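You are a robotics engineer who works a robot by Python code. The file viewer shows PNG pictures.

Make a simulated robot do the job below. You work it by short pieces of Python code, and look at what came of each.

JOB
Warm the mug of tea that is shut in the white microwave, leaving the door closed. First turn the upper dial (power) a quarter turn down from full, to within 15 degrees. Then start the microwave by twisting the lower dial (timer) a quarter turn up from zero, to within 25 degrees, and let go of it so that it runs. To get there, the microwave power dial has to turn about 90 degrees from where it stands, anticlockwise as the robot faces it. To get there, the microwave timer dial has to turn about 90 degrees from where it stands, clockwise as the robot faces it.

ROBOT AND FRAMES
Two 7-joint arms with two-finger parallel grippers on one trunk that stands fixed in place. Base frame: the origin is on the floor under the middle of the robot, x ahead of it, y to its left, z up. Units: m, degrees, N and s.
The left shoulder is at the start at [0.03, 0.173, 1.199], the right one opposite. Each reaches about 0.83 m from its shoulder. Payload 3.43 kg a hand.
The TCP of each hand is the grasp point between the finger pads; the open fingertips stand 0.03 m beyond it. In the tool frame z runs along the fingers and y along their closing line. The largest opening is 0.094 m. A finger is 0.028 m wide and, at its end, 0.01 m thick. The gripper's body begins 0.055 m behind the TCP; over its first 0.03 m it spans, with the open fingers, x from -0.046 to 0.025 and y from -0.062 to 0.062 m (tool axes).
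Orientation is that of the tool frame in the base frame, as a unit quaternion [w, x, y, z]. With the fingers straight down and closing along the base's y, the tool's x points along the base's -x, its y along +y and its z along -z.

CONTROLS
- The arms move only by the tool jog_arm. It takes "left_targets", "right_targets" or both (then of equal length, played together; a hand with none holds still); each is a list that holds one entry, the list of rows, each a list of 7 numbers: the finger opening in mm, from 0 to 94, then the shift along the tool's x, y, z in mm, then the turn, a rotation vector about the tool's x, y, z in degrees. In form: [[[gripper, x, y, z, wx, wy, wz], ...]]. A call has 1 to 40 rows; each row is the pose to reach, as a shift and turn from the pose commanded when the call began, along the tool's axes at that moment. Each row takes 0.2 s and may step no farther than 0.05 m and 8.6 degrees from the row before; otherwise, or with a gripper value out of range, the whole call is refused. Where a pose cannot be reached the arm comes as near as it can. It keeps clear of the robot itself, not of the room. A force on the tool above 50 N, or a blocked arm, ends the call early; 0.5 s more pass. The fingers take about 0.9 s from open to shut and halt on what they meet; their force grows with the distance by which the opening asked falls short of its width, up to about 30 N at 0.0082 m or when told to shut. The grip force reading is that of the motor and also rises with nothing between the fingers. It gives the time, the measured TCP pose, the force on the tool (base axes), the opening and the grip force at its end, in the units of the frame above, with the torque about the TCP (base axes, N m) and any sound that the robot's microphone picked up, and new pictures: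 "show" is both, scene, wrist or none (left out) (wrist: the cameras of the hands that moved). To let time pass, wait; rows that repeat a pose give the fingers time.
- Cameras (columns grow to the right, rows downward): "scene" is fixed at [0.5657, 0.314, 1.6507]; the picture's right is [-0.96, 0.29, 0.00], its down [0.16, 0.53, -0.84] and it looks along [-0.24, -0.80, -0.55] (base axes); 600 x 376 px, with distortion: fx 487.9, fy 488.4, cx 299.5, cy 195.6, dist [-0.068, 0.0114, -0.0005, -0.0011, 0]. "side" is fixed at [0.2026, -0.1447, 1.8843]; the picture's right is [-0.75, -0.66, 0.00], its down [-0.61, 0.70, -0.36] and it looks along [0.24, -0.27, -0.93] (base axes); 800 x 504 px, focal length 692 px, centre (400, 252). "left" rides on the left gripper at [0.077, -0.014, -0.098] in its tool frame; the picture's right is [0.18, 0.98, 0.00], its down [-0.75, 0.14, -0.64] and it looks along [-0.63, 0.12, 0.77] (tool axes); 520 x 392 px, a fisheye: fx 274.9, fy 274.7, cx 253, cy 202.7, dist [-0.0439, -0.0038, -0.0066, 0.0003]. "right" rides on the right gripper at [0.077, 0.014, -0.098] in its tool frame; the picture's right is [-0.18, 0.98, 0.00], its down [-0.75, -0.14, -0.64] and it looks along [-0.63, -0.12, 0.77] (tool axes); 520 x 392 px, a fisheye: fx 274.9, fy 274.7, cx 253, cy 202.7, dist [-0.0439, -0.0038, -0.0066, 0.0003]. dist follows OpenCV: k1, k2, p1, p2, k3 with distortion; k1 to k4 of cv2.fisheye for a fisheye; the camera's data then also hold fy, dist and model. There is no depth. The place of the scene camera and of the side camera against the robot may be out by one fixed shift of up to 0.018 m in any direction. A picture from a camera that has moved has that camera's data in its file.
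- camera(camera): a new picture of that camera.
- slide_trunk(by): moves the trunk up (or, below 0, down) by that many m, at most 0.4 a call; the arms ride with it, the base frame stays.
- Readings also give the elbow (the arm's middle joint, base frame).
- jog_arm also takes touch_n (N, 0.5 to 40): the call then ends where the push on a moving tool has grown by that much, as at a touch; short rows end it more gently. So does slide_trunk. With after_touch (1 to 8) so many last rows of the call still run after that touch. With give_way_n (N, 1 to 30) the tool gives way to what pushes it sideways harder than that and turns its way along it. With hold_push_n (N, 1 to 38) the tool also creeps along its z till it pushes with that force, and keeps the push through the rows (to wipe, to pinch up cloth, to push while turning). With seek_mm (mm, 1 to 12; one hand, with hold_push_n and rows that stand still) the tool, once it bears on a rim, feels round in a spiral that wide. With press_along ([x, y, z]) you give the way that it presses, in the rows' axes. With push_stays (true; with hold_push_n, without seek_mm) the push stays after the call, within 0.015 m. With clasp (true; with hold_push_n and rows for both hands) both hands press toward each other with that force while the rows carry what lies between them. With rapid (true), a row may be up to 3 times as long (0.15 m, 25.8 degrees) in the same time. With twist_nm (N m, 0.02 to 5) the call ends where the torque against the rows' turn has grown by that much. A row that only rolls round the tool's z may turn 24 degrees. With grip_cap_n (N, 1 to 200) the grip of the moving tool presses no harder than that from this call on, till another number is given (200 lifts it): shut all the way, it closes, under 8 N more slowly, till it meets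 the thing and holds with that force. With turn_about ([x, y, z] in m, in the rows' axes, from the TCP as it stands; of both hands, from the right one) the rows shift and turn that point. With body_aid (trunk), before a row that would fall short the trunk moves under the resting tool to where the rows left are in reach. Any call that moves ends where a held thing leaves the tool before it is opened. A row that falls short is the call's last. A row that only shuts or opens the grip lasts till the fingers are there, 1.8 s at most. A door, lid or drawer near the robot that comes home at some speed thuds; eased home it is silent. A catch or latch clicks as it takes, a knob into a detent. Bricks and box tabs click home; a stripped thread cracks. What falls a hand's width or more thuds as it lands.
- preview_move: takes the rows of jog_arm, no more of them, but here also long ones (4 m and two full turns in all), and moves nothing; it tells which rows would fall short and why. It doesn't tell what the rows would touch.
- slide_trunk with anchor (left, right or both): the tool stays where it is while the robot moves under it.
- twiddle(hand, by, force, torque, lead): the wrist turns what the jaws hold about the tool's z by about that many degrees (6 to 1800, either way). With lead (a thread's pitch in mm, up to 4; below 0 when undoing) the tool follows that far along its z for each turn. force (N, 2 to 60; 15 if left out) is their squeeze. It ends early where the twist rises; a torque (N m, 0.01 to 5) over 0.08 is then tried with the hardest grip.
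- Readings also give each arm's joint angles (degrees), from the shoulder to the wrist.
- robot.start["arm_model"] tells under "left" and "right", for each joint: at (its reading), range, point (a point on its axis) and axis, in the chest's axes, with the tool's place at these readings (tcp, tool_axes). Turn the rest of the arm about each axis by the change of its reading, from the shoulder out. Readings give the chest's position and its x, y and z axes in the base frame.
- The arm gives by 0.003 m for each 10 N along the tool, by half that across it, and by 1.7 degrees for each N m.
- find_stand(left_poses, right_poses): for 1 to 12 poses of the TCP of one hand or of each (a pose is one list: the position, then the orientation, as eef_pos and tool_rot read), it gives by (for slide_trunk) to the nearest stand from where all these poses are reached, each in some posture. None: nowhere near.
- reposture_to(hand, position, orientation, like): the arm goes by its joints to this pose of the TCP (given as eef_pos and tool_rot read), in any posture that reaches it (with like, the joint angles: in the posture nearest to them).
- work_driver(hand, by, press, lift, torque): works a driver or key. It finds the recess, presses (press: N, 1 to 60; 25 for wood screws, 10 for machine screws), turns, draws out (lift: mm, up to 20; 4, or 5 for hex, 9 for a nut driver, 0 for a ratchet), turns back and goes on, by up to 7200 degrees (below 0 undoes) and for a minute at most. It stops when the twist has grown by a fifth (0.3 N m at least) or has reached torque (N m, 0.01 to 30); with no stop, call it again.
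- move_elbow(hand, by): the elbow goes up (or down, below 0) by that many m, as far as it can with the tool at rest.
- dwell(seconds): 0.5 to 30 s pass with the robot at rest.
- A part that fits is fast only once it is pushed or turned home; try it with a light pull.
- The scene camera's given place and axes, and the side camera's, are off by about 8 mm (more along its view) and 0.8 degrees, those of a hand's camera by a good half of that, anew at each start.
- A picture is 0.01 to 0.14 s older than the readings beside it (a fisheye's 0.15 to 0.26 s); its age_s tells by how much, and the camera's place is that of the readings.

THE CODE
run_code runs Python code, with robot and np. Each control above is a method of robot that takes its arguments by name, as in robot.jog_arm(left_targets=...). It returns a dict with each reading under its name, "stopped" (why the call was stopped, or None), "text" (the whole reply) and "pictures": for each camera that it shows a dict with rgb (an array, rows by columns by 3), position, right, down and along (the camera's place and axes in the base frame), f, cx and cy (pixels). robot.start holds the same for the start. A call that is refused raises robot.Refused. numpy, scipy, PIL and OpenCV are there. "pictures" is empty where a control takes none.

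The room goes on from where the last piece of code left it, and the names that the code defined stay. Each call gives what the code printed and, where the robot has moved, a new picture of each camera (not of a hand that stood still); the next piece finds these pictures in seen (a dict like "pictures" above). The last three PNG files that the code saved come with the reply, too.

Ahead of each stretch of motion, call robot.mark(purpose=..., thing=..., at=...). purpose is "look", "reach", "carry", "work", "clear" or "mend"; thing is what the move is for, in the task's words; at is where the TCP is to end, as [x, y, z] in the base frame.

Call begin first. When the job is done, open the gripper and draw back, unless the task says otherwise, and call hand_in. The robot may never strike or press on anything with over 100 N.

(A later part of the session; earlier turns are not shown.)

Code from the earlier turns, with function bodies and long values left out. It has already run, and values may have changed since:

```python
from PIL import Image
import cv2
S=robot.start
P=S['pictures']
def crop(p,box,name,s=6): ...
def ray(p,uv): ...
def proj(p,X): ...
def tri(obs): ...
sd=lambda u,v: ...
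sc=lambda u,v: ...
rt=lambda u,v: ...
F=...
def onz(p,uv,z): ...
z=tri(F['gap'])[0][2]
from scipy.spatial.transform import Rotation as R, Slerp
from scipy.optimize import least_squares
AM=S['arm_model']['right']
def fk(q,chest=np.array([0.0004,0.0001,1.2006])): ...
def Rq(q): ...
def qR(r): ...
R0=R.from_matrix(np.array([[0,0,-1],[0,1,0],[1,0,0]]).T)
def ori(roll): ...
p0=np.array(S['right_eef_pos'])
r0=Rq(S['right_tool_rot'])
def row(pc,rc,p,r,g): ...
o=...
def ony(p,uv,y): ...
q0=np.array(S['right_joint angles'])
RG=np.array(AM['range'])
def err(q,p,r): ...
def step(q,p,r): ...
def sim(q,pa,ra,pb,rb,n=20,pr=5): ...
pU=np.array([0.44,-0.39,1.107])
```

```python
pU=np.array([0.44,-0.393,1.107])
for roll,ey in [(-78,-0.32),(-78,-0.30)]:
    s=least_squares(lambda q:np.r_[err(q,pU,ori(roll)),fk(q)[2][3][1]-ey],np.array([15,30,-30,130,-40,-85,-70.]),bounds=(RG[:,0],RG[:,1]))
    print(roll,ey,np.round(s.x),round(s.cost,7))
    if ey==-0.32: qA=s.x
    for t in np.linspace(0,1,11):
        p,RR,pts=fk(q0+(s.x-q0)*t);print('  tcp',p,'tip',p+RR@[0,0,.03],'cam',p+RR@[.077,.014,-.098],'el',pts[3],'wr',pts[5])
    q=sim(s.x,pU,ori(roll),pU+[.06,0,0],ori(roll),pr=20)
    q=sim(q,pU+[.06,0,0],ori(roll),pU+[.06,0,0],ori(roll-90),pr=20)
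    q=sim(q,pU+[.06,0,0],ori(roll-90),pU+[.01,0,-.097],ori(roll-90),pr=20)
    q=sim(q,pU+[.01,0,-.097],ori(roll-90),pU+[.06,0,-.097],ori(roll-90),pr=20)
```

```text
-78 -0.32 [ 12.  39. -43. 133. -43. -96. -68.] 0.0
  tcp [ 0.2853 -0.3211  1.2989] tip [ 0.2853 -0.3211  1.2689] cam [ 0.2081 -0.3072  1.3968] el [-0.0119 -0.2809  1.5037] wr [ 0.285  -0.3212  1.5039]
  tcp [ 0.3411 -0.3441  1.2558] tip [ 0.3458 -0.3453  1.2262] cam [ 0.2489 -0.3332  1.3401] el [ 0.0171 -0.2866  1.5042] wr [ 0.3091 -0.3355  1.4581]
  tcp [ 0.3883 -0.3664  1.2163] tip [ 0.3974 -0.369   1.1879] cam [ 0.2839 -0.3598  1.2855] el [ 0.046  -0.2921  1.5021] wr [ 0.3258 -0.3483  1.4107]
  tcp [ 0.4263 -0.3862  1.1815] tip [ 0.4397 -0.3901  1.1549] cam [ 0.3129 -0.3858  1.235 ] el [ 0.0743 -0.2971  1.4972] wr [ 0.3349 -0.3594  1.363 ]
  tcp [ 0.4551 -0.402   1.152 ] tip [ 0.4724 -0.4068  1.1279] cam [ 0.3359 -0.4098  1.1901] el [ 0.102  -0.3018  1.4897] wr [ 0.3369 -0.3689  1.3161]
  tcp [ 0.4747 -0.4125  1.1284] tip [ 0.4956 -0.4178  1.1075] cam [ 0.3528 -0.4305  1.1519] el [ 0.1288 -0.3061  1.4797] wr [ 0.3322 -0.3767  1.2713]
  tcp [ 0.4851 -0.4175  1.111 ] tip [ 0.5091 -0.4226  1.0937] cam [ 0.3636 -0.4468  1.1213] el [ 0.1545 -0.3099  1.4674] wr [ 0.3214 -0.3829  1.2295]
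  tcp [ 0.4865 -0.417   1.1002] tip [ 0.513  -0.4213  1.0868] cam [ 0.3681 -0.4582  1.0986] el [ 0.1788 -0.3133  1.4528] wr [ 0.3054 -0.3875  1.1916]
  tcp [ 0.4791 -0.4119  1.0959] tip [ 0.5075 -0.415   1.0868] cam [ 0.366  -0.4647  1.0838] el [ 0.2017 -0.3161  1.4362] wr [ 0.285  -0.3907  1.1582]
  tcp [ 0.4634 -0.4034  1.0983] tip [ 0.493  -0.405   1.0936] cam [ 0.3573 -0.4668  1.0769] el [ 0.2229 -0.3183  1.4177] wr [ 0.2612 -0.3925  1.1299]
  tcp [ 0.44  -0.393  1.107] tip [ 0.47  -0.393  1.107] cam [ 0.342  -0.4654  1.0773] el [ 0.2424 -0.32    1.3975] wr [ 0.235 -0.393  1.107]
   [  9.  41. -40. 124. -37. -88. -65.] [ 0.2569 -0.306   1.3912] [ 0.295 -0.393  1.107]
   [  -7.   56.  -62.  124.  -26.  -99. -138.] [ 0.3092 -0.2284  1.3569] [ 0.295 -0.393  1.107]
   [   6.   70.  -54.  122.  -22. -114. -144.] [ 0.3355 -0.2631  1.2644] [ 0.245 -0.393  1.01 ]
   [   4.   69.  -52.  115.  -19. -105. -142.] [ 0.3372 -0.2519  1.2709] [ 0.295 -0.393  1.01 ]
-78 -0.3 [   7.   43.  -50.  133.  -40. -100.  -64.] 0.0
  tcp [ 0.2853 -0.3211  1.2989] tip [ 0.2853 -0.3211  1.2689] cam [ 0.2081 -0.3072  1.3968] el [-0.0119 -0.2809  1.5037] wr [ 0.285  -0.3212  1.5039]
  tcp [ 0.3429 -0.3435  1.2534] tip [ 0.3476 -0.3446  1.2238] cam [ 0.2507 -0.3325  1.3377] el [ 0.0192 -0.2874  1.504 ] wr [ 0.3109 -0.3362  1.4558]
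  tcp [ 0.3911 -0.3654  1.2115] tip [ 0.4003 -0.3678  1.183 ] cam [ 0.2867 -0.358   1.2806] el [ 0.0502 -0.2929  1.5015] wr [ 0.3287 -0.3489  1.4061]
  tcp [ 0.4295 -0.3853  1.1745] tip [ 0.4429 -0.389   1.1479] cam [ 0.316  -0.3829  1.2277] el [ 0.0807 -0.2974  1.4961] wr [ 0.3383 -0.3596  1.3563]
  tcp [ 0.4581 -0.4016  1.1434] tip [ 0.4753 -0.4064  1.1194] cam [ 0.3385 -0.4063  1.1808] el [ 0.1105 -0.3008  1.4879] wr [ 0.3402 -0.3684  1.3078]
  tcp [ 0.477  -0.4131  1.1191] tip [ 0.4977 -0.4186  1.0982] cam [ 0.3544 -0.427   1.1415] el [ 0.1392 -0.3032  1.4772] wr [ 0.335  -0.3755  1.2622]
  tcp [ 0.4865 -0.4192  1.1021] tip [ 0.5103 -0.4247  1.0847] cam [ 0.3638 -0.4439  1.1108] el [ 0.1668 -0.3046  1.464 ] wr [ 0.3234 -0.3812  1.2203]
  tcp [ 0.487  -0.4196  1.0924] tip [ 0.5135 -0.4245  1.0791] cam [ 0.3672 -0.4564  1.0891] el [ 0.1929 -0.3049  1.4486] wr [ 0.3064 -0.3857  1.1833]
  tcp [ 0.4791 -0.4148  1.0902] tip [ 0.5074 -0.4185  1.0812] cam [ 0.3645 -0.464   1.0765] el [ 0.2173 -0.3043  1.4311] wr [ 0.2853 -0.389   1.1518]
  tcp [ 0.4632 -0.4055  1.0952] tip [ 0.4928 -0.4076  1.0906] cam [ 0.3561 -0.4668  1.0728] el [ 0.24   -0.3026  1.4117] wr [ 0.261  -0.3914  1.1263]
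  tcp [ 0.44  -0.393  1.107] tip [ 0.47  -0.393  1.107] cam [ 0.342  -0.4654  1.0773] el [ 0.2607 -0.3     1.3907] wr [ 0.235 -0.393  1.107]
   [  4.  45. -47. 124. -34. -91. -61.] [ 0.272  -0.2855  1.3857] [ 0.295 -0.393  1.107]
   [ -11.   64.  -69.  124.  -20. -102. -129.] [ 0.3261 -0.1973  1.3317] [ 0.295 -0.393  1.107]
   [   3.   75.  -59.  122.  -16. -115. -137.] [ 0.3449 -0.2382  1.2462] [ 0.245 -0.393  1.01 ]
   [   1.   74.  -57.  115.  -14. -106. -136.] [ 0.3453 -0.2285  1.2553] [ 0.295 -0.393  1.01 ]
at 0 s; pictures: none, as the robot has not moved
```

```python
def path_in(roll,yaw,n=36,pe=pU):
    out=[]
    for i in range(1,n+1):
        u=i/n; t=u-0.25*np.sin(2*np.pi*u)/(2*np.pi)
        b=np.sin(np.pi*t)
        r=R.from_euler('y',-90*t,degrees=True)*r0*R.from_euler('x',-yaw*b,degrees=True)*R.from_euler('z',roll*t,degrees=True)
        p=p0+(pe-p0)*t+np.array([0.03*b,0.205*np.sin(np.radians(yaw*b)),0])
        out.append((p,r,94+(64-94)*t))
    return out
for roll,yaw in [(170,0),(170,12),(170,20)]:
    pa=path_in(roll,yaw);q=q0.copy();print(roll,yaw)
    for i,(p,r,g) in enumerate(pa):
        q=step(q,p,r)
        if i%4==3: print('  ',np.round(q),p,fk(q)[2][3],fk(q)[2][5])
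    rows=[row(p0,r0,*a) for a in pa]
    print(max(np.degrees((pa[i][1].inv()*pa[i+1][1]).magnitude()) for i in range(len(pa)-1)),np.linalg.norm(np.diff(np.array(rows)[:,4:],axis=0),axis=1).max())
    more=[(pU+[.06,0,0],ori(roll),64),(pU+[.06,0,0],ori(roll-90),64),(pU+[.01,0,-.05],ori(roll-90),64),(pU+[.01,0,-.097],ori(roll-90),64),(pU+[.06,0,-.097],ori(roll-90),64),(pU+[.06,0,-.097],ori(roll),64),(pU+[-.02,0,-.097],ori(roll),64)]
    print(robot.preview_move(right_targets=[rows[1::2]+[row(p0,r0,*a) for a in more]])['text'])
```

```text
170 0
   [  8. -15.  -2. 112. -20.  72.   7.] [ 0.3058 -0.327   1.2818] [-0.0169 -0.2785  1.5038] [ 0.2783 -0.3265  1.485 ]
   [ 11. -15.  -3. 116. -18.  59.  21.] [ 0.3293 -0.334   1.2632] [-0.0195 -0.2761  1.5042] [ 0.2712 -0.3336  1.4598]
   [ 14. -15.  -4. 122. -15.  42.  36.] [ 0.3552 -0.3424  1.2411] [-0.018  -0.2746  1.5049] [ 0.2625 -0.3419  1.4239]
   [ 15. -13.  -9. 128.  -3.  21.  44.] [ 0.3808 -0.3519  1.2158] [-0.0085 -0.28    1.5045] [ 0.2524 -0.3515  1.3757]
   [-28. -14. -54. 134.  34.   1.  23.] [ 0.4023 -0.3619  1.1894] [-0.0071 -0.3321  1.481 ] [ 0.2425 -0.3615  1.3178]
   [-62. -40. -82. 138.  32. -20.  28.] [ 0.4177 -0.3714  1.1641] [-0.0331 -0.4424  1.3703] [ 0.2349 -0.371   1.2569]
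   [-68. -64. -86. 138.  23. -29.  34.] [ 0.4279 -0.3798  1.142 ] [-0.0462 -0.4864  1.2369] [ 0.2313 -0.3794  1.2002]
   [-69. -84. -87. 136.  16. -28.  38.] [ 0.4347 -0.3868  1.1234] [-0.0528 -0.4785  1.1289] [ 0.2315 -0.3864  1.1508]
   [-69. -84. -93. 133. -10. -22.  69.] [ 0.44  -0.393  1.107] [-0.0538 -0.4769  1.1234] [ 0.2349 -0.3969  1.1179]
6.67705286283286 6.8039214407682955
every row is in reach
170 12
   [  7. -15.  -3. 112. -17.  73.   7.] [ 0.3058 -0.3156  1.2818] [-0.0169 -0.2791  1.5036] [ 0.2783 -0.3265  1.4847]
   [  9. -15.  -4. 116. -11.  60.  18.] [ 0.3293 -0.3107  1.2632] [-0.0194 -0.2779  1.5036] [ 0.2715 -0.3336  1.4586]
   [ 11. -15.  -7. 122.  -2.  45.  27.] [ 0.3552 -0.3079  1.2411] [-0.0173 -0.2787  1.5037] [ 0.2637 -0.342   1.4213]
   [  9. -13. -15. 128.  16.  28.  27.] [ 0.3808 -0.3103  1.2158] [-0.0073 -0.287   1.5021] [ 0.255  -0.3515  1.3724]
   [-11.  -9. -40. 134.  65.  18.  -7.] [ 0.4023 -0.3203  1.1894] [ 0.0116 -0.3091  1.4946] [ 0.2458 -0.3615  1.3152]
   [-14.   3. -54. 138. 110.  38. -33.] [ 0.4177 -0.3369  1.1641] [ 0.0721 -0.3015  1.4956] [ 0.2375 -0.371   1.2556]
   [ -4.  18. -53. 138. 123.  65. -25.] [ 0.4279 -0.3565  1.142 ] [ 0.1522 -0.2946  1.4757] [ 0.2325 -0.3794  1.1998]
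   [  7.  29. -46. 136. 131.  82. -14.] [ 0.4347 -0.3754  1.1234] [ 0.2036 -0.3091  1.4389] [ 0.2318 -0.3864  1.1508]
   [ 16.  37. -39. 133. 136.  94.  -3.] [ 0.44  -0.393  1.107] [ 0.2321 -0.3305  1.4001] [ 0.235  -0.3926  1.107 ]
6.079016176523583 6.13464296940624
every row is in reach
170 20
   [  7. -15.  -3. 112. -14.  73.   6.] [ 0.3058 -0.308   1.2818] [-0.0169 -0.2796  1.5034] [ 0.2784 -0.3265  1.4842]
   [  9. -15.  -5. 117.  -7.  61.  16.] [ 0.3293 -0.2953  1.2632] [-0.0187 -0.2791  1.5033] [ 0.2722 -0.3336  1.4563]
   [  9. -14.  -8. 122.   5.  46.  22.] [ 0.3552 -0.2854  1.2411] [-0.0145 -0.2816  1.5031] [ 0.2661 -0.342   1.4168]
   [  7. -11. -17. 128.  26.  33.  17.] [ 0.3808 -0.2834  1.2158] [-0.0006 -0.2902  1.5016] [ 0.2597 -0.3515  1.3666]
   [ -0.  -6. -31. 134.  67.  28.  -7.] [ 0.4023 -0.2934  1.1894] [ 0.0262 -0.3014  1.4986] [ 0.2516 -0.3615  1.3105]
   [  2.   3. -37. 137. 102.  41. -27.] [ 0.4177 -0.3144  1.1641] [ 0.0757 -0.3049  1.4936] [ 0.242  -0.371   1.2533]
   [  8.  15. -39. 138. 118.  61. -26.] [ 0.4279 -0.3411  1.142 ] [ 0.1355 -0.3129  1.4739] [ 0.2347 -0.3794  1.1991]
   [ 16.  25. -35. 136. 127.  78. -17.] [ 0.4347 -0.3679  1.1234] [ 0.1829 -0.3293  1.4407] [ 0.2324 -0.3864  1.1507]
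   [ 23.  34. -30. 133. 134.  90.  -7.] [ 0.44  -0.393  1.107] [ 0.2125 -0.35    1.4027] [ 0.235  -0.3926  1.107 ]
5.6601375702229 5.688158383132496
every row is in reach
at 0 s; pictures: scene, side
```

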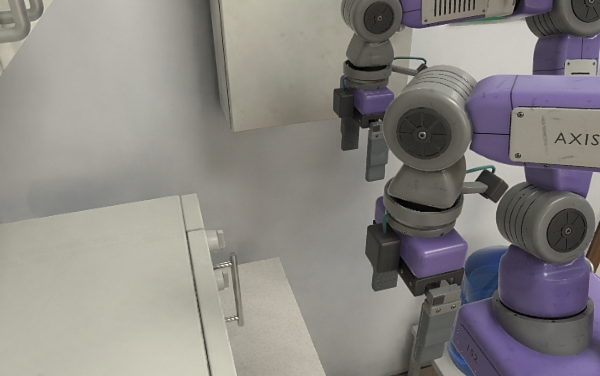

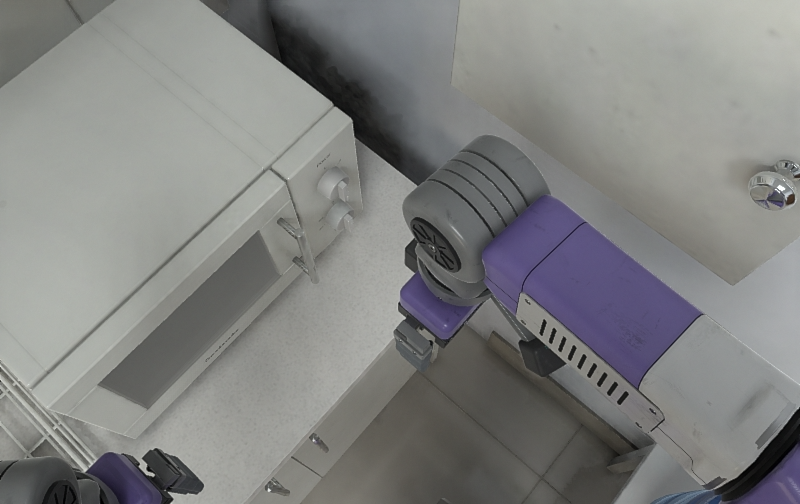

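```python
pa=path_in(180,18,n=30)
cur=[p0.copy(),r0]
def go(poses,**kw):
    rows=[row(cur[0],cur[1],*a) for a in poses]
    o=robot.jog_arm(right_targets=[rows],**kw)
    if o['stopped'] is None: cur[0],cur[1]=np.array(poses[-1][0]),poses[-1][1]
    else: cur[0],cur[1]=np.array(o['right_eef_pos']),Rq(o['right_tool_rot'])
    print('\n'.join(l for l in o['text'].split('\n') if not l.startswith('left_') and not l.startswith('chest axes')))
    print('stopped',o['stopped'],'err mm',(np.array(o['right_eef_pos'])-poses[-1][0])*1000,'deg',(poses[-1][1].inv()*Rq(o['right_tool_rot'])).as_rotvec(degrees=True))
    return o
robot.mark(purpose='reach',thing='microwave power dial',at=[0.50,-0.393,1.107])
o1=go(pa[:23])
```

```text
time_s: 5.1
right_eef_pos: [0.4289, -0.3418, 1.1432]
right_tool_rot: [0.107, 0.751, 0.29, 0.583]
right_contact_force: [-0.1, -0.1, 0.3]
right_torque: [0.03, 0.03, 0.01]
right_width: 0.071
right_finger_force: 0.1
right_joint angles: [8.1, 13.5, -37.8, 137.8, 118.3, 58.6, -18.8]
right_elbow: [0.1293, -0.3133, 1.4765]
right joints allow a turn about the tool's z of: [190.0, -180.0]
trunk travel left (down, up): [-0.316, 0.094]
chest position: [0.0005, -0.0, 1.2006]
stopped None err mm [ 1.8755  0.5814 -0.8474] deg [ 0.1078 -0.0718  0.1692]
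at 5 s; pictures: scene, right, side
```

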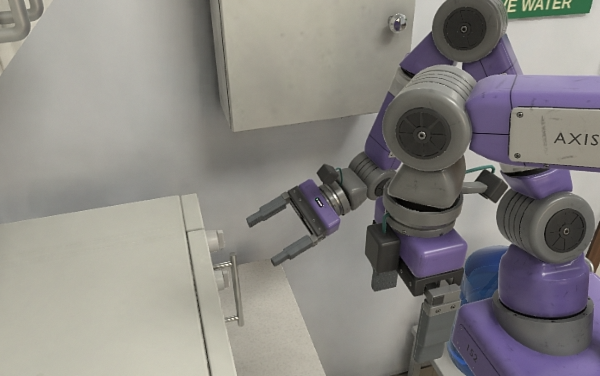

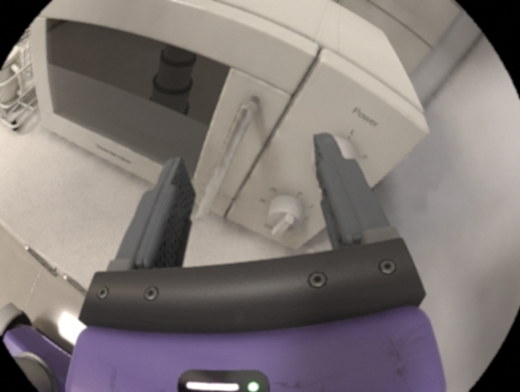

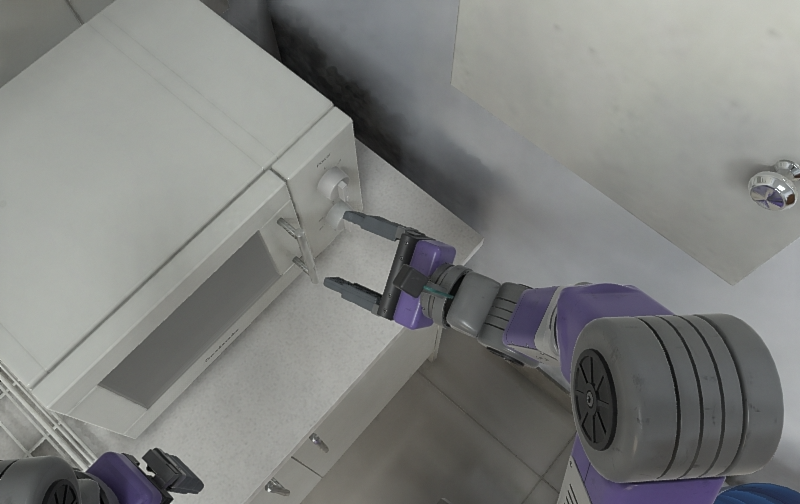

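```python
P1=dict(seen)
o2=go(pa[23:])
```

```text
time_s: 6.9
right_eef_pos: [0.4401, -0.3934, 1.1051]
right_tool_rot: [0.001, 0.706, -0.002, 0.708]
right_contact_force: [-0.6, -0.9, 0.6]
right_torque: [0.0, -0.01, -0.01]
right_width: 0.0652
right_finger_force: 0.1
right_joint angles: [24.3, 33.5, -28.5, 132.8, 134.0, 89.9, 2.7]
right_elbow: [0.2101, -0.3538, 1.4036]
right joints allow a turn about the tool's z of: [180.0, -210.0]
trunk travel left (down, up): [-0.316, 0.094]
chest position: [0.0007, -0.0001, 1.2005]
stopped None err mm [ 0.1 -0.4 -1.9] deg [-0.1285  0.162   0.0812]
at 7 s; pictures: scene, right, side
```

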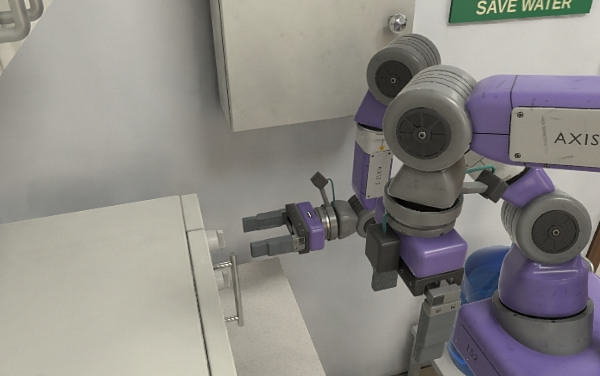

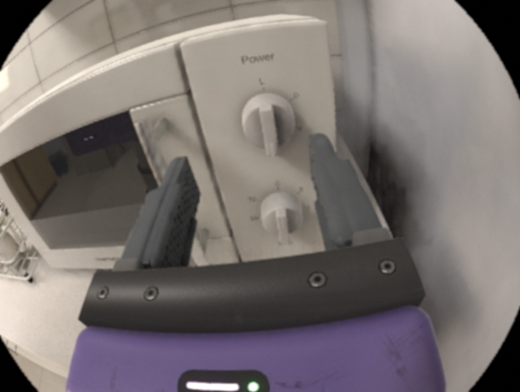

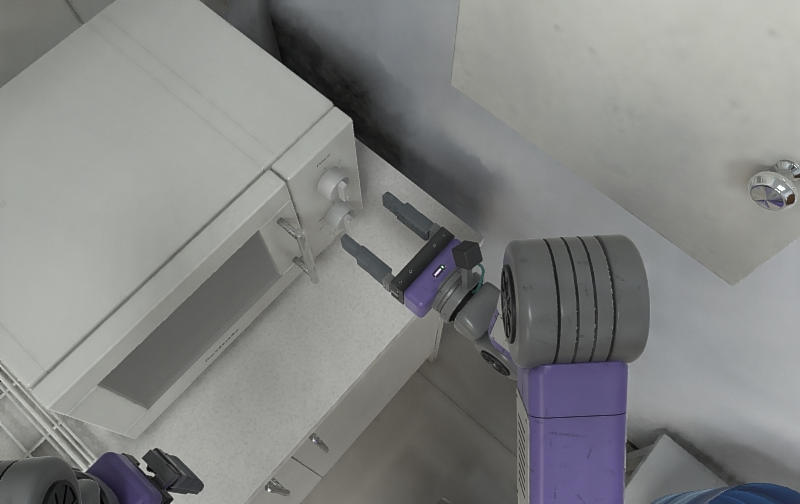

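```python
def avg(cam,n=4):
    ps=[robot.camera(camera=cam) for _ in range(n)]
    p=dict(ps[-1]['pictures'][cam]);p['rgb']=np.mean([np.asarray(x['pictures'][cam]['rgb'],float) for x in ps],0).round().astype(np.uint8)
    p['o']=ps[-1];return p
P2={c:avg(c) for c in ['scene','side','right']}
print(P2['right']['o']['text'])
crop(P2['side'],(300,150,430,280),'a.png',8)
crop(P2['scene'],(195,195,305,305),'b.png',9)
crop(P2['right'],(150,60,350,260),'c.png',6)
```

```text
taken
at 7 s; pictures: a.png, b.png, c.png
```

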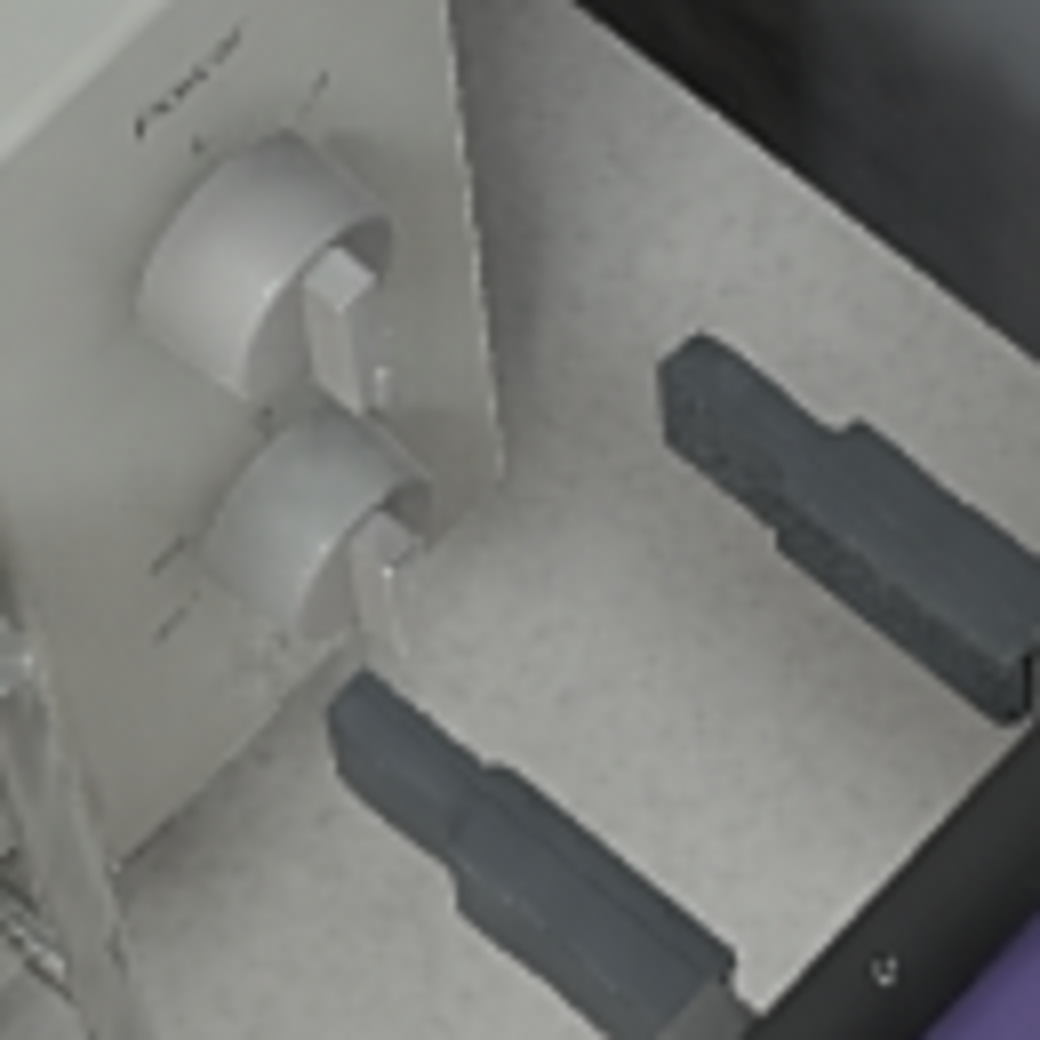

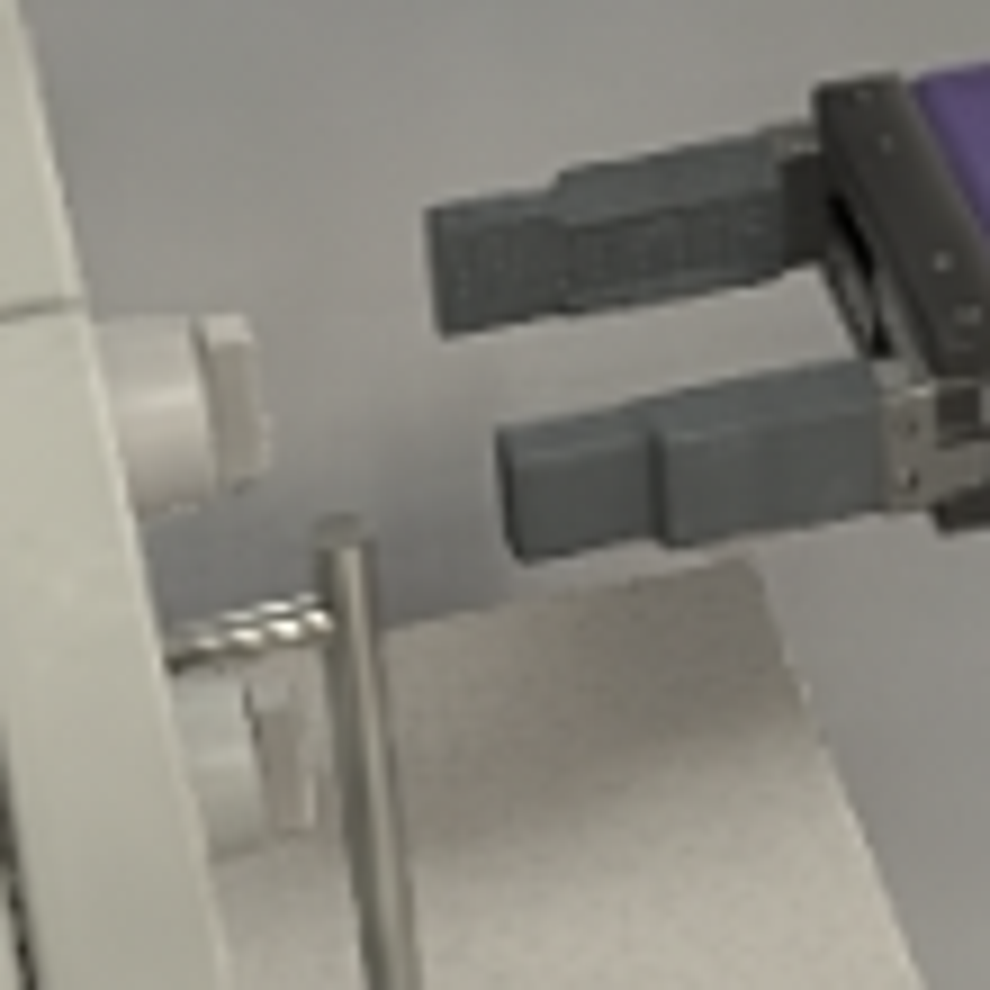

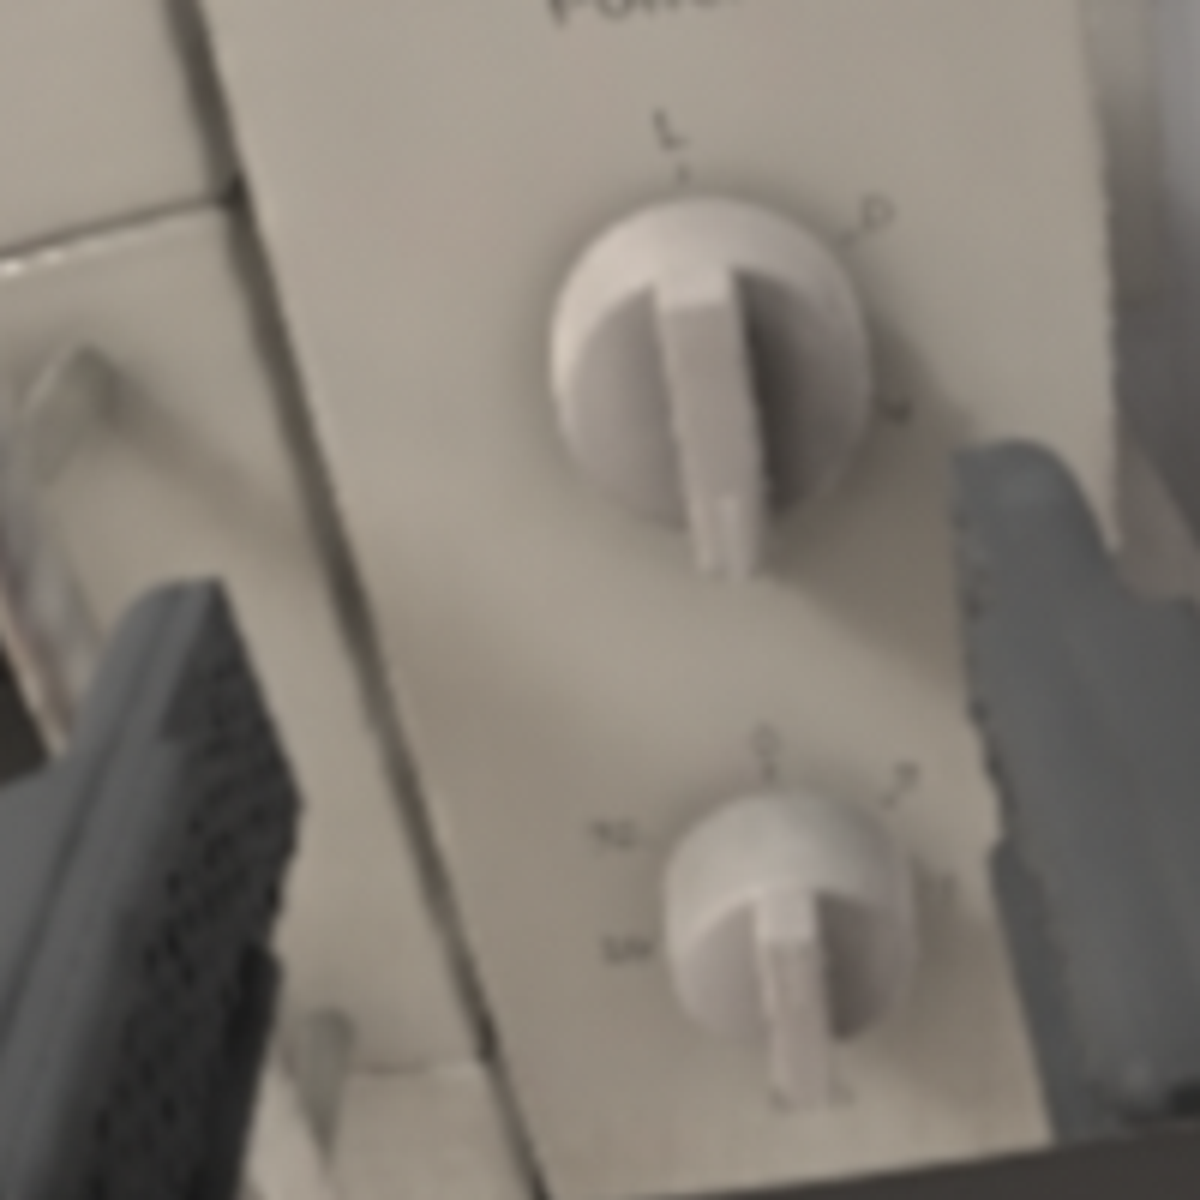

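```python
pose=lambda o:(np.array(o['right_eef_pos']),Rq(o['right_tool_rot']))
T0,T1,T2=pose(S),pose(o1),pose(o2)
sd2=lambda u,v:('side',P2['side'],(300+u/8-.5,150+v/8-.5))
sc2=lambda u,v:('scene',P2['scene'],(195+u/9-.5,195+v/9-.5))
rt2=lambda u,v:('right',P2['right'],(150+u/6-.5,60+v/6-.5))
rt0=lambda u,v:('right',)+rt(u,v)
rt1=lambda u,v:('right',P1['right'],(u,v))
OB={'ufl':[sd2(345,310),rt2(662,310),sc2(252,340)],'ufr':[sd2(376,281),rt2(733,300),sc2(247,315)],
'ubl':[sd2(303,277),rt2(657,278),sc2(207,345)],'ubr':[sd2(336,247),rt2(730,265),sc2(200,318)],
'lfl':[sd2(388,568),rt2(762,942),sc2(297,705)],'lfr':[sd2(415,543),rt2(817,936)],
'lbl':[sd2(352,540),rt2(758,898),sc2(255,712)],'lbr':[sd2(381,512),rt2(813,890)],
'ub':[sd2(340,279),rt2(696,288),sc2(226,329),rt0(303,640)],'lb':[sd2(384,541),rt2(788,916),rt0(328,307)],
'ubot':[rt2(725,572),sc2(268,470),rt0(315,490)],'lbot':[rt2(803,1107),sc2(312,818),rt0(345,200)],
'gap':[('side',)+sd(160,300),('scene',)+sc(265,233),('right',P2['right'],(178,42)),rt1(322,47)],
'cor':[('side',P['side'],(352.5,120.5)),('scene',)+sc(218,22),('right',P2['right'],(326,21)),rt1(429,130)],
'zero':[sd2(265,418),rt2(767,745),rt0(358,435)],'L':[sd2(200,145),rt2(668,135)]}
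FO=[(+1,+1,T2,.0652,[sd2(660,368),sc2(425,228),rt2(952,452)]),(-1,+1,T2,.0652,[sd2(667,445),sc2(443,338)]),
(+1,-1,T2,.0652,[sd2(368,670),sc2(497,428),rt2(218,578)]),(-1,-1,T2,.0652,[rt2(302,803)])]
names=list(OB);ci={'scene':0,'side':1,'right':2}
def corr(p,c):
    M=np.array([p['right'],p['down'],p['along']]).T
    q=dict(p);q['position']=np.array(p['position'])+M@c[:3];M2=M@R.from_rotvec(c[3:]).as_matrix()
    q['right'],q['down'],q['along']=M2.T;return q
def res(x):
    C=x[:18].reshape(3,6);h,tz=x[18:20];X=x[20:].reshape(-1,3);r=[]
    for k,Xk in zip(names,X):
        for c,p,uv in OB[k]: r+=list((proj(corr(p,C[ci[c]]),Xk)[0]-uv)/((1.0 if c=='right' else .5)*(2 if k in('gap','cor') else 1)))
    for sx,sy,T,w,ob in FO:
        Xk=T[0]+T[1].apply([sx*h,sy*w/2,tz])
        for c,p,uv in ob: r+=list((proj(corr(p,C[ci[c]]),Xk)[0]-uv)/(1.0 if c=='right' else .5))
    sg=np.array([[.012]*3+[.012]*3]*2+[[.004]*3+[.007]*3])
    return np.r_[r,(C/sg).ravel(),(h-.013)/.0015,(tz-.03)/.001]
def solve():
    global names,C,XX
    names=list(OB)
    x0=np.r_[np.zeros(18),.013,.03,np.concatenate([tri([a[1:] for a in OB[k]])[0] for k in names])]
    s=least_squares(res,x0,loss='soft_l1',x_scale=.01)
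    C=s.x[:18].reshape(3,6);XX=dict(zip(names,s.x[20:].reshape(-1,3)))
    print(s.cost,len(s.fun),np.abs(s.fun).max(),C,s.x[18:20])
    for k in names: print(k,XX[k])
solve()
def onx(p,uv,x):
    o,d=ray(p,uv);return o+d*(x-o[0])/d[0]
def rect(p,x,yc,zc,half=.04,s=10000):
    n=int(2*half*s);g=(np.arange(n)-n/2)/s
    Y,Z=np.meshgrid(yc-g,zc-g);u=proj(p,np.c_[np.full(Y.size,x),Y.ravel(),Z.ravel()]).reshape(n,n,2).astype(np.float32)
    return cv2.remap(np.asarray(p['rgb']).astype(np.uint8),u[...,0],u[...,1],cv2.INTER_CUBIC)
pc=corr(P2['right'],C[2]);xf=(XX['ubl'][0]+XX['ubr'][0])/2
ims=[]
for zc in [1.107,1.010]:
    im=rect(pc,xf,-0.393,zc,.03)
    for k in range(0,600,100): cv2.line(im,(k,0),(k,600),(255,0,0) if k==300 else (0,120,255),1);cv2.line(im,(0,k),(600,k),(255,0,0) if k==300 else (0,120,255),1)
    ims.append(im)
Image.fromarray(np.hstack(ims)).save('a.png')
for uv in [(352.5,120.5),(287,179),(48,407)]: print(onz(corr(P['side'],C[1]),uv,XX['gap'][2]))
for uv in [(196,194),(204,229),(236,375)]: print(onz(corr(P['scene'],C[0]),uv,XX['gap'][2]))
```

```text
25.02314633415396 134 4.415685475363702 [[-0.0132 -0.0029  0.0074  0.0012 -0.0025  0.0116]
 [ 0.0132 -0.0135  0.0065  0.0012 -0.0088  0.0086]
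 [ 0.0026 -0.0019  0.0028 -0.002  -0.0044  0.0012]] [0.0132 0.0302]
ufl [ 0.513  -0.4021  1.1191]
ufr [ 0.5126 -0.4095  1.1191]
ubl [ 0.5216 -0.4019  1.1199]
ubr [ 0.5214 -0.4097  1.12  ]
lfl [ 0.513  -0.3998  1.0251]
lfr [ 0.5128 -0.407   1.025 ]
lbl [ 0.5215 -0.3998  1.0254]
lbr [ 0.5206 -0.4072  1.0266]
ub [ 0.5172 -0.4057  1.1196]
lb [ 0.5166 -0.4035  1.026 ]
ubot [ 0.5125 -0.4032  1.0851]
lbot [ 0.5124 -0.4013  0.9902]
gap [ 0.5471 -0.3501  1.1761]
cor [ 0.545  -0.4596  1.1722]
zero [ 0.5433 -0.404   1.0369]
L [ 0.5449 -0.4053  1.1302]
[ 0.542  -0.458   1.1761]
[ 0.5467 -0.3517  1.1761]
[ 0.5498 -0.0081  1.1761]
[ 0.5464 -0.4522  1.1761]
[ 0.5465 -0.3435  1.1761]
[ 0.5491 -0.0545  1.1761]
at 7 s; pictures: a.png
```

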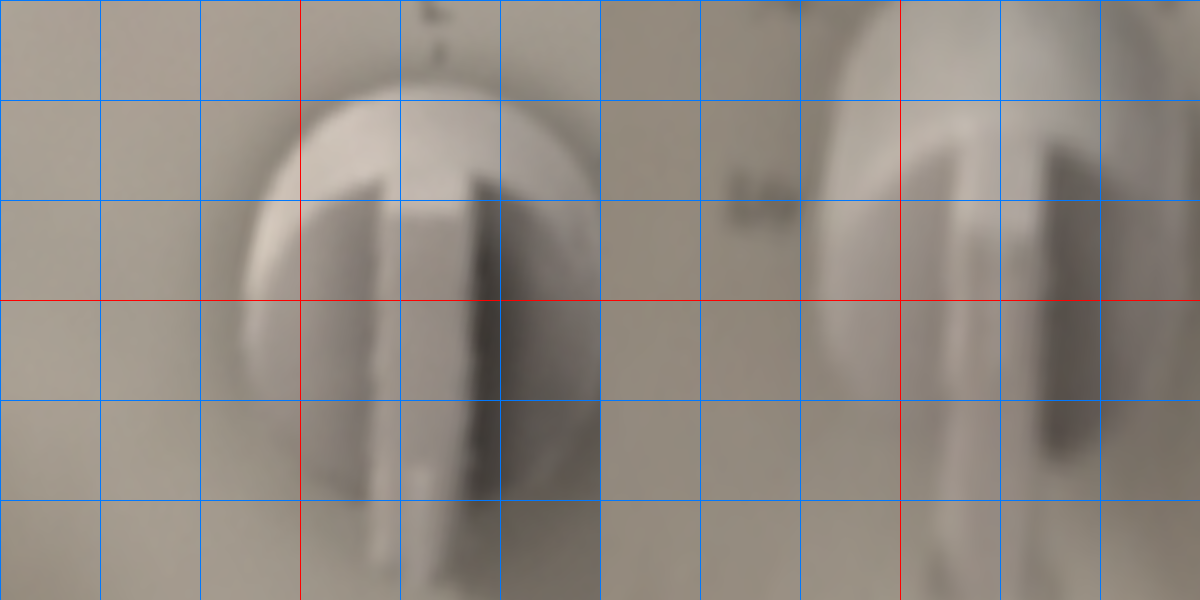

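```python
def ss(t): t=np.clip(t,0,1);return t*t*(3-2*t)
GU=np.array([0.508,-0.4048,1.1035])
robot.mark(purpose='reach',thing='microwave power dial',at=list(GU))
a=cur[0].copy();n=8;ps=[]
for i in range(1,n+1):
    t=i/n;tx=0.5*t+0.5*ss(t);tl=ss(t/0.6)
    ps.append((a+(GU-a)*np.array([tx,tl,tl]),ori(180),64-8*min(1,t*2)))
o3=go(ps,touch_n=8)
P3={c:avg(c,3) for c in ['scene','side','right']}
crop(P3['side'],(290,140,420,270),'a.png',8)
crop(P3['scene'],(185,195,295,305),'b.png',9)
crop(P3['right'],(150,90,350,290),'c.png',6)
```

```text
time_s: 10.1
right_eef_pos: [0.5082, -0.4045, 1.1017]
right_tool_rot: [0.0, 0.706, -0.004, 0.708]
right_contact_force: [0.4, 0.4, -0.3]
right_torque: [-0.03, -0.04, 0.01]
right_width: 0.0548
right_finger_force: 0.0
right_joint angles: [20.8, 38.2, -25.9, 120.3, 139.8, 81.8, 7.8]
right_elbow: [0.2305, -0.3396, 1.3864]
right joints allow a turn about the tool's z of: [180.0, -210.0]
trunk travel left (down, up): [-0.316, 0.094]
chest position: [0.0004, -0.0, 1.2006]
stopped None err mm [ 0.2  0.3 -1.8] deg [-0.3242  0.1621  0.3242]
at 10 s; pictures: scene, right, side, a.png, b.png, c.png
```

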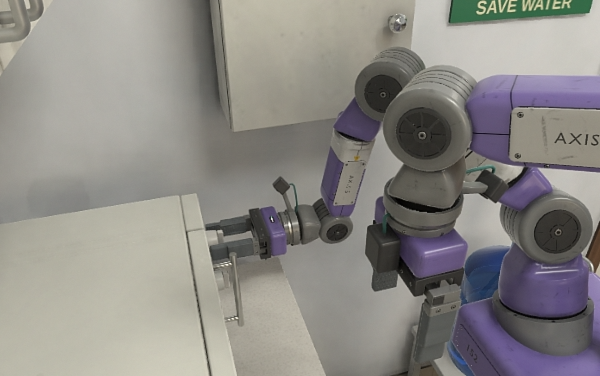

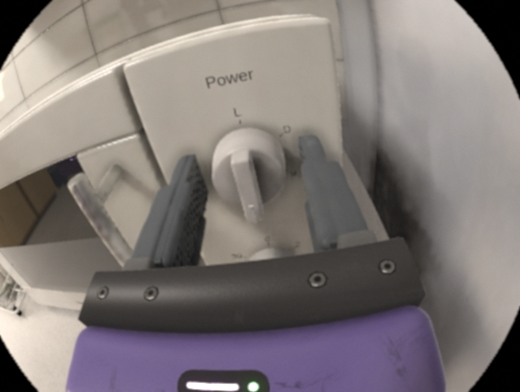

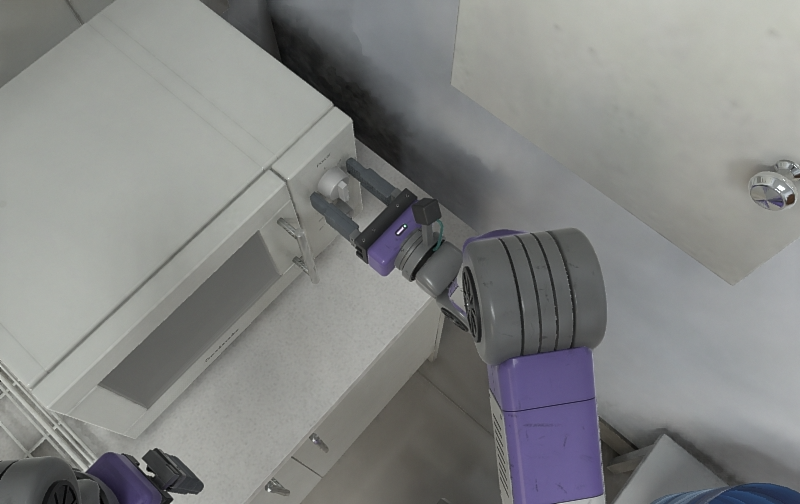

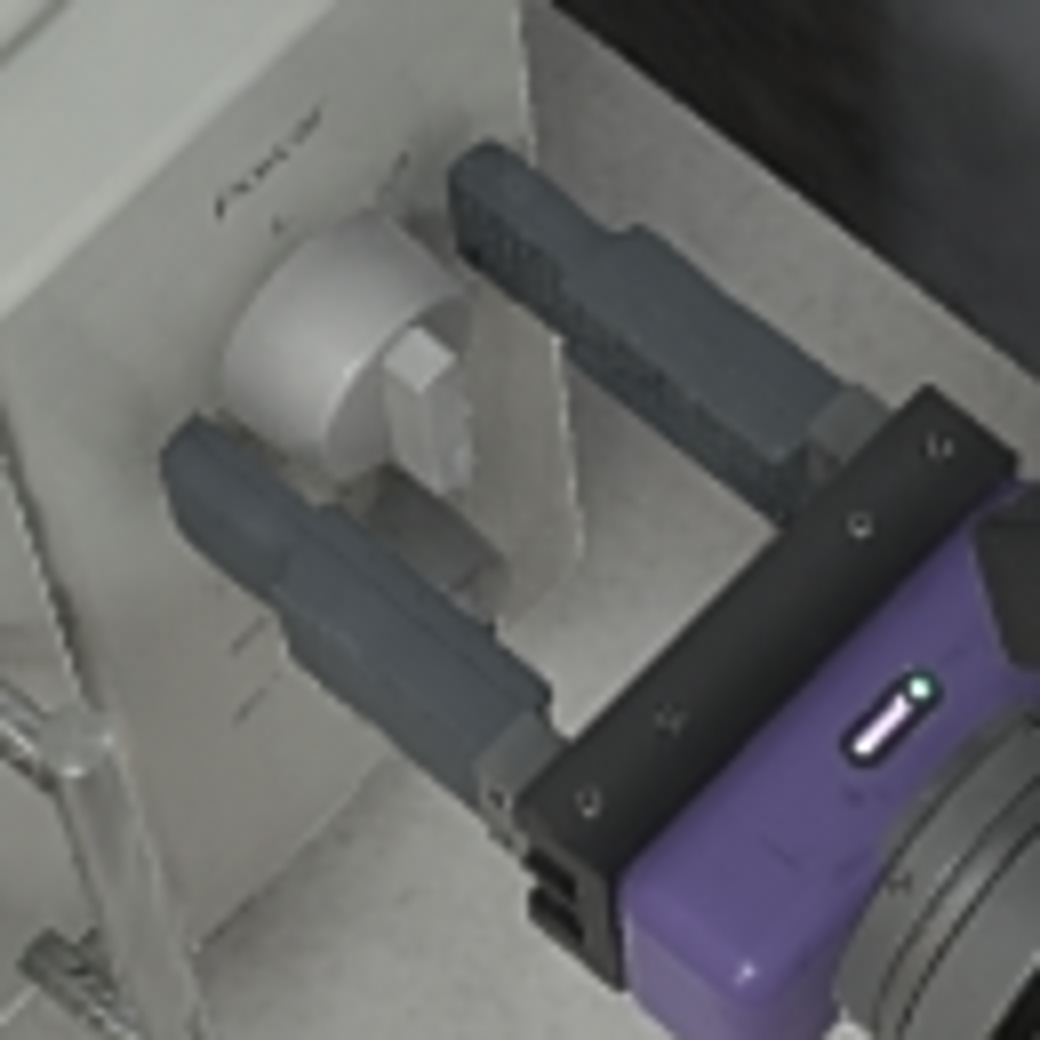

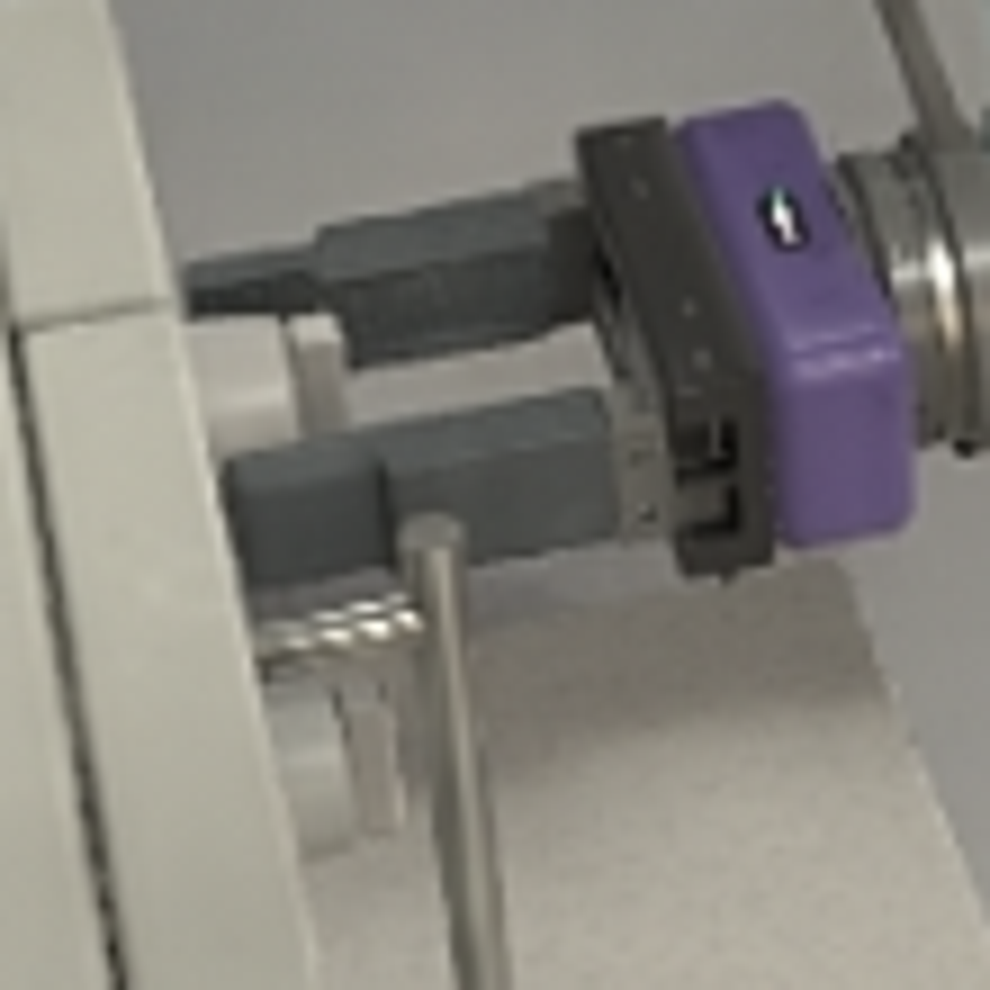

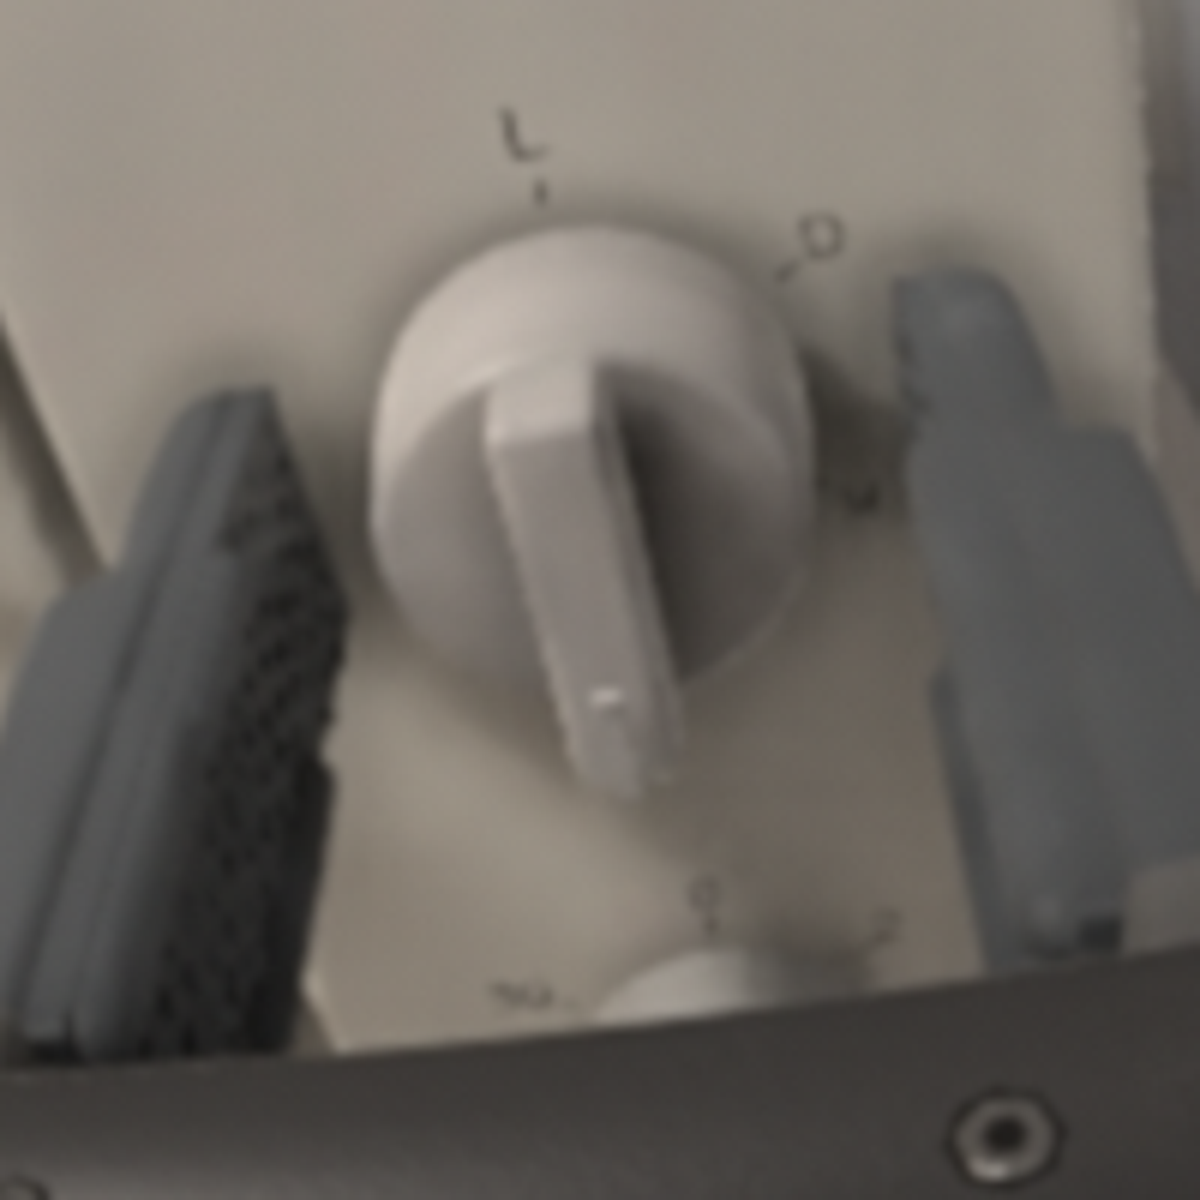

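```python
T3=pose(o3)
rt3=lambda u,v:('right',P3['right'],(150+u/6-.5,90+v/6-.5))
sd3=lambda u,v:('side',P3['side'],(290+u/8-.5,140+v/8-.5))
for k,uv in {'ufl':(492,447),'ufr':(592,427),'ubl':(492,382),'ubr':(596,362),'zero':(703,893),'L':(522,138)}.items(): OB[k].append(rt3(*uv))
FO+=[(+1,+1,T3,.0548,[sd3(450,172),rt3(893,280)]),(-1,+1,T3,.0548,[sd3(458,252)]),(+1,-1,T3,.0548,[sd3(198,413),rt3(272,388)]),(-1,-1,T3,.0548,[rt3(352,612)])]
solve()
pc=corr(P3['right'],C[2]);xf=(XX['ubl'][0]+XX['ubr'][0])/2
rim=[(440,410),(395,480),(382,550),(410,630),(480,688),(720,660),(785,595),(800,530),(770,440),(690,378),(640,360)]
Q=np.array([onx(pc,rt3(*uv)[2],xf) for uv in rim])[:,1:]
s=least_squares(lambda c:np.linalg.norm(Q-c[:2],axis=1)-c[2],[-.405,1.1,.018]);print(s.x,s.fun)
def grid(im):
    for k in range(0,600,100): cv2.line(im,(k,0),(k,600),(255,0,0) if k==300 else (0,120,255),1);cv2.line(im,(0,k),(600,k),(255,0,0) if k==300 else (0,120,255),1)
    return im
Image.fromarray(np.hstack([grid(rect(pc,x,T3[0][1],T3[0][2],.03)) for x in (xf,XX['ufl'][0])])).save('a.png')
```

```text
37.04918536865875 158 4.620687804211869 [[-0.0118 -0.0028  0.0094  0.0011 -0.0038  0.0124]
 [ 0.0127 -0.012   0.0108  0.0033 -0.0081 -0.0002]
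 [ 0.0028 -0.      0.0013  0.0038 -0.0063 -0.0088]] [0.0131 0.03  ]
ufl [ 0.5124 -0.401   1.1198]
ufr [ 0.5122 -0.4083  1.1201]
ubl [ 0.5209 -0.4007  1.1206]
ubr [ 0.5208 -0.4085  1.1208]
lfl [ 0.5126 -0.3997  1.025 ]
lfr [ 0.5127 -0.4069  1.0246]
lbl [ 0.521  -0.3996  1.0255]
lbr [ 0.5204 -0.407   1.0264]
ub [ 0.5168 -0.405   1.1199]
lb [ 0.5164 -0.4035  1.0257]
ubot [ 0.5119 -0.4029  1.0852]
lbot [ 0.5119 -0.4016  0.9901]
gap [ 0.546  -0.349   1.1764]
cor [ 0.5444 -0.4581  1.1733]
zero [ 0.5431 -0.4038  1.0372]
L [ 0.5439 -0.4038  1.1314]
[-0.4045  1.1046  0.0171] [-0.0002 -0.0007 -0.0003  0.0004  0.0008 -0.0008 -0.0001  0.      0.0003
  0.0002  0.0003]
at 10 s; pictures: a.png
```

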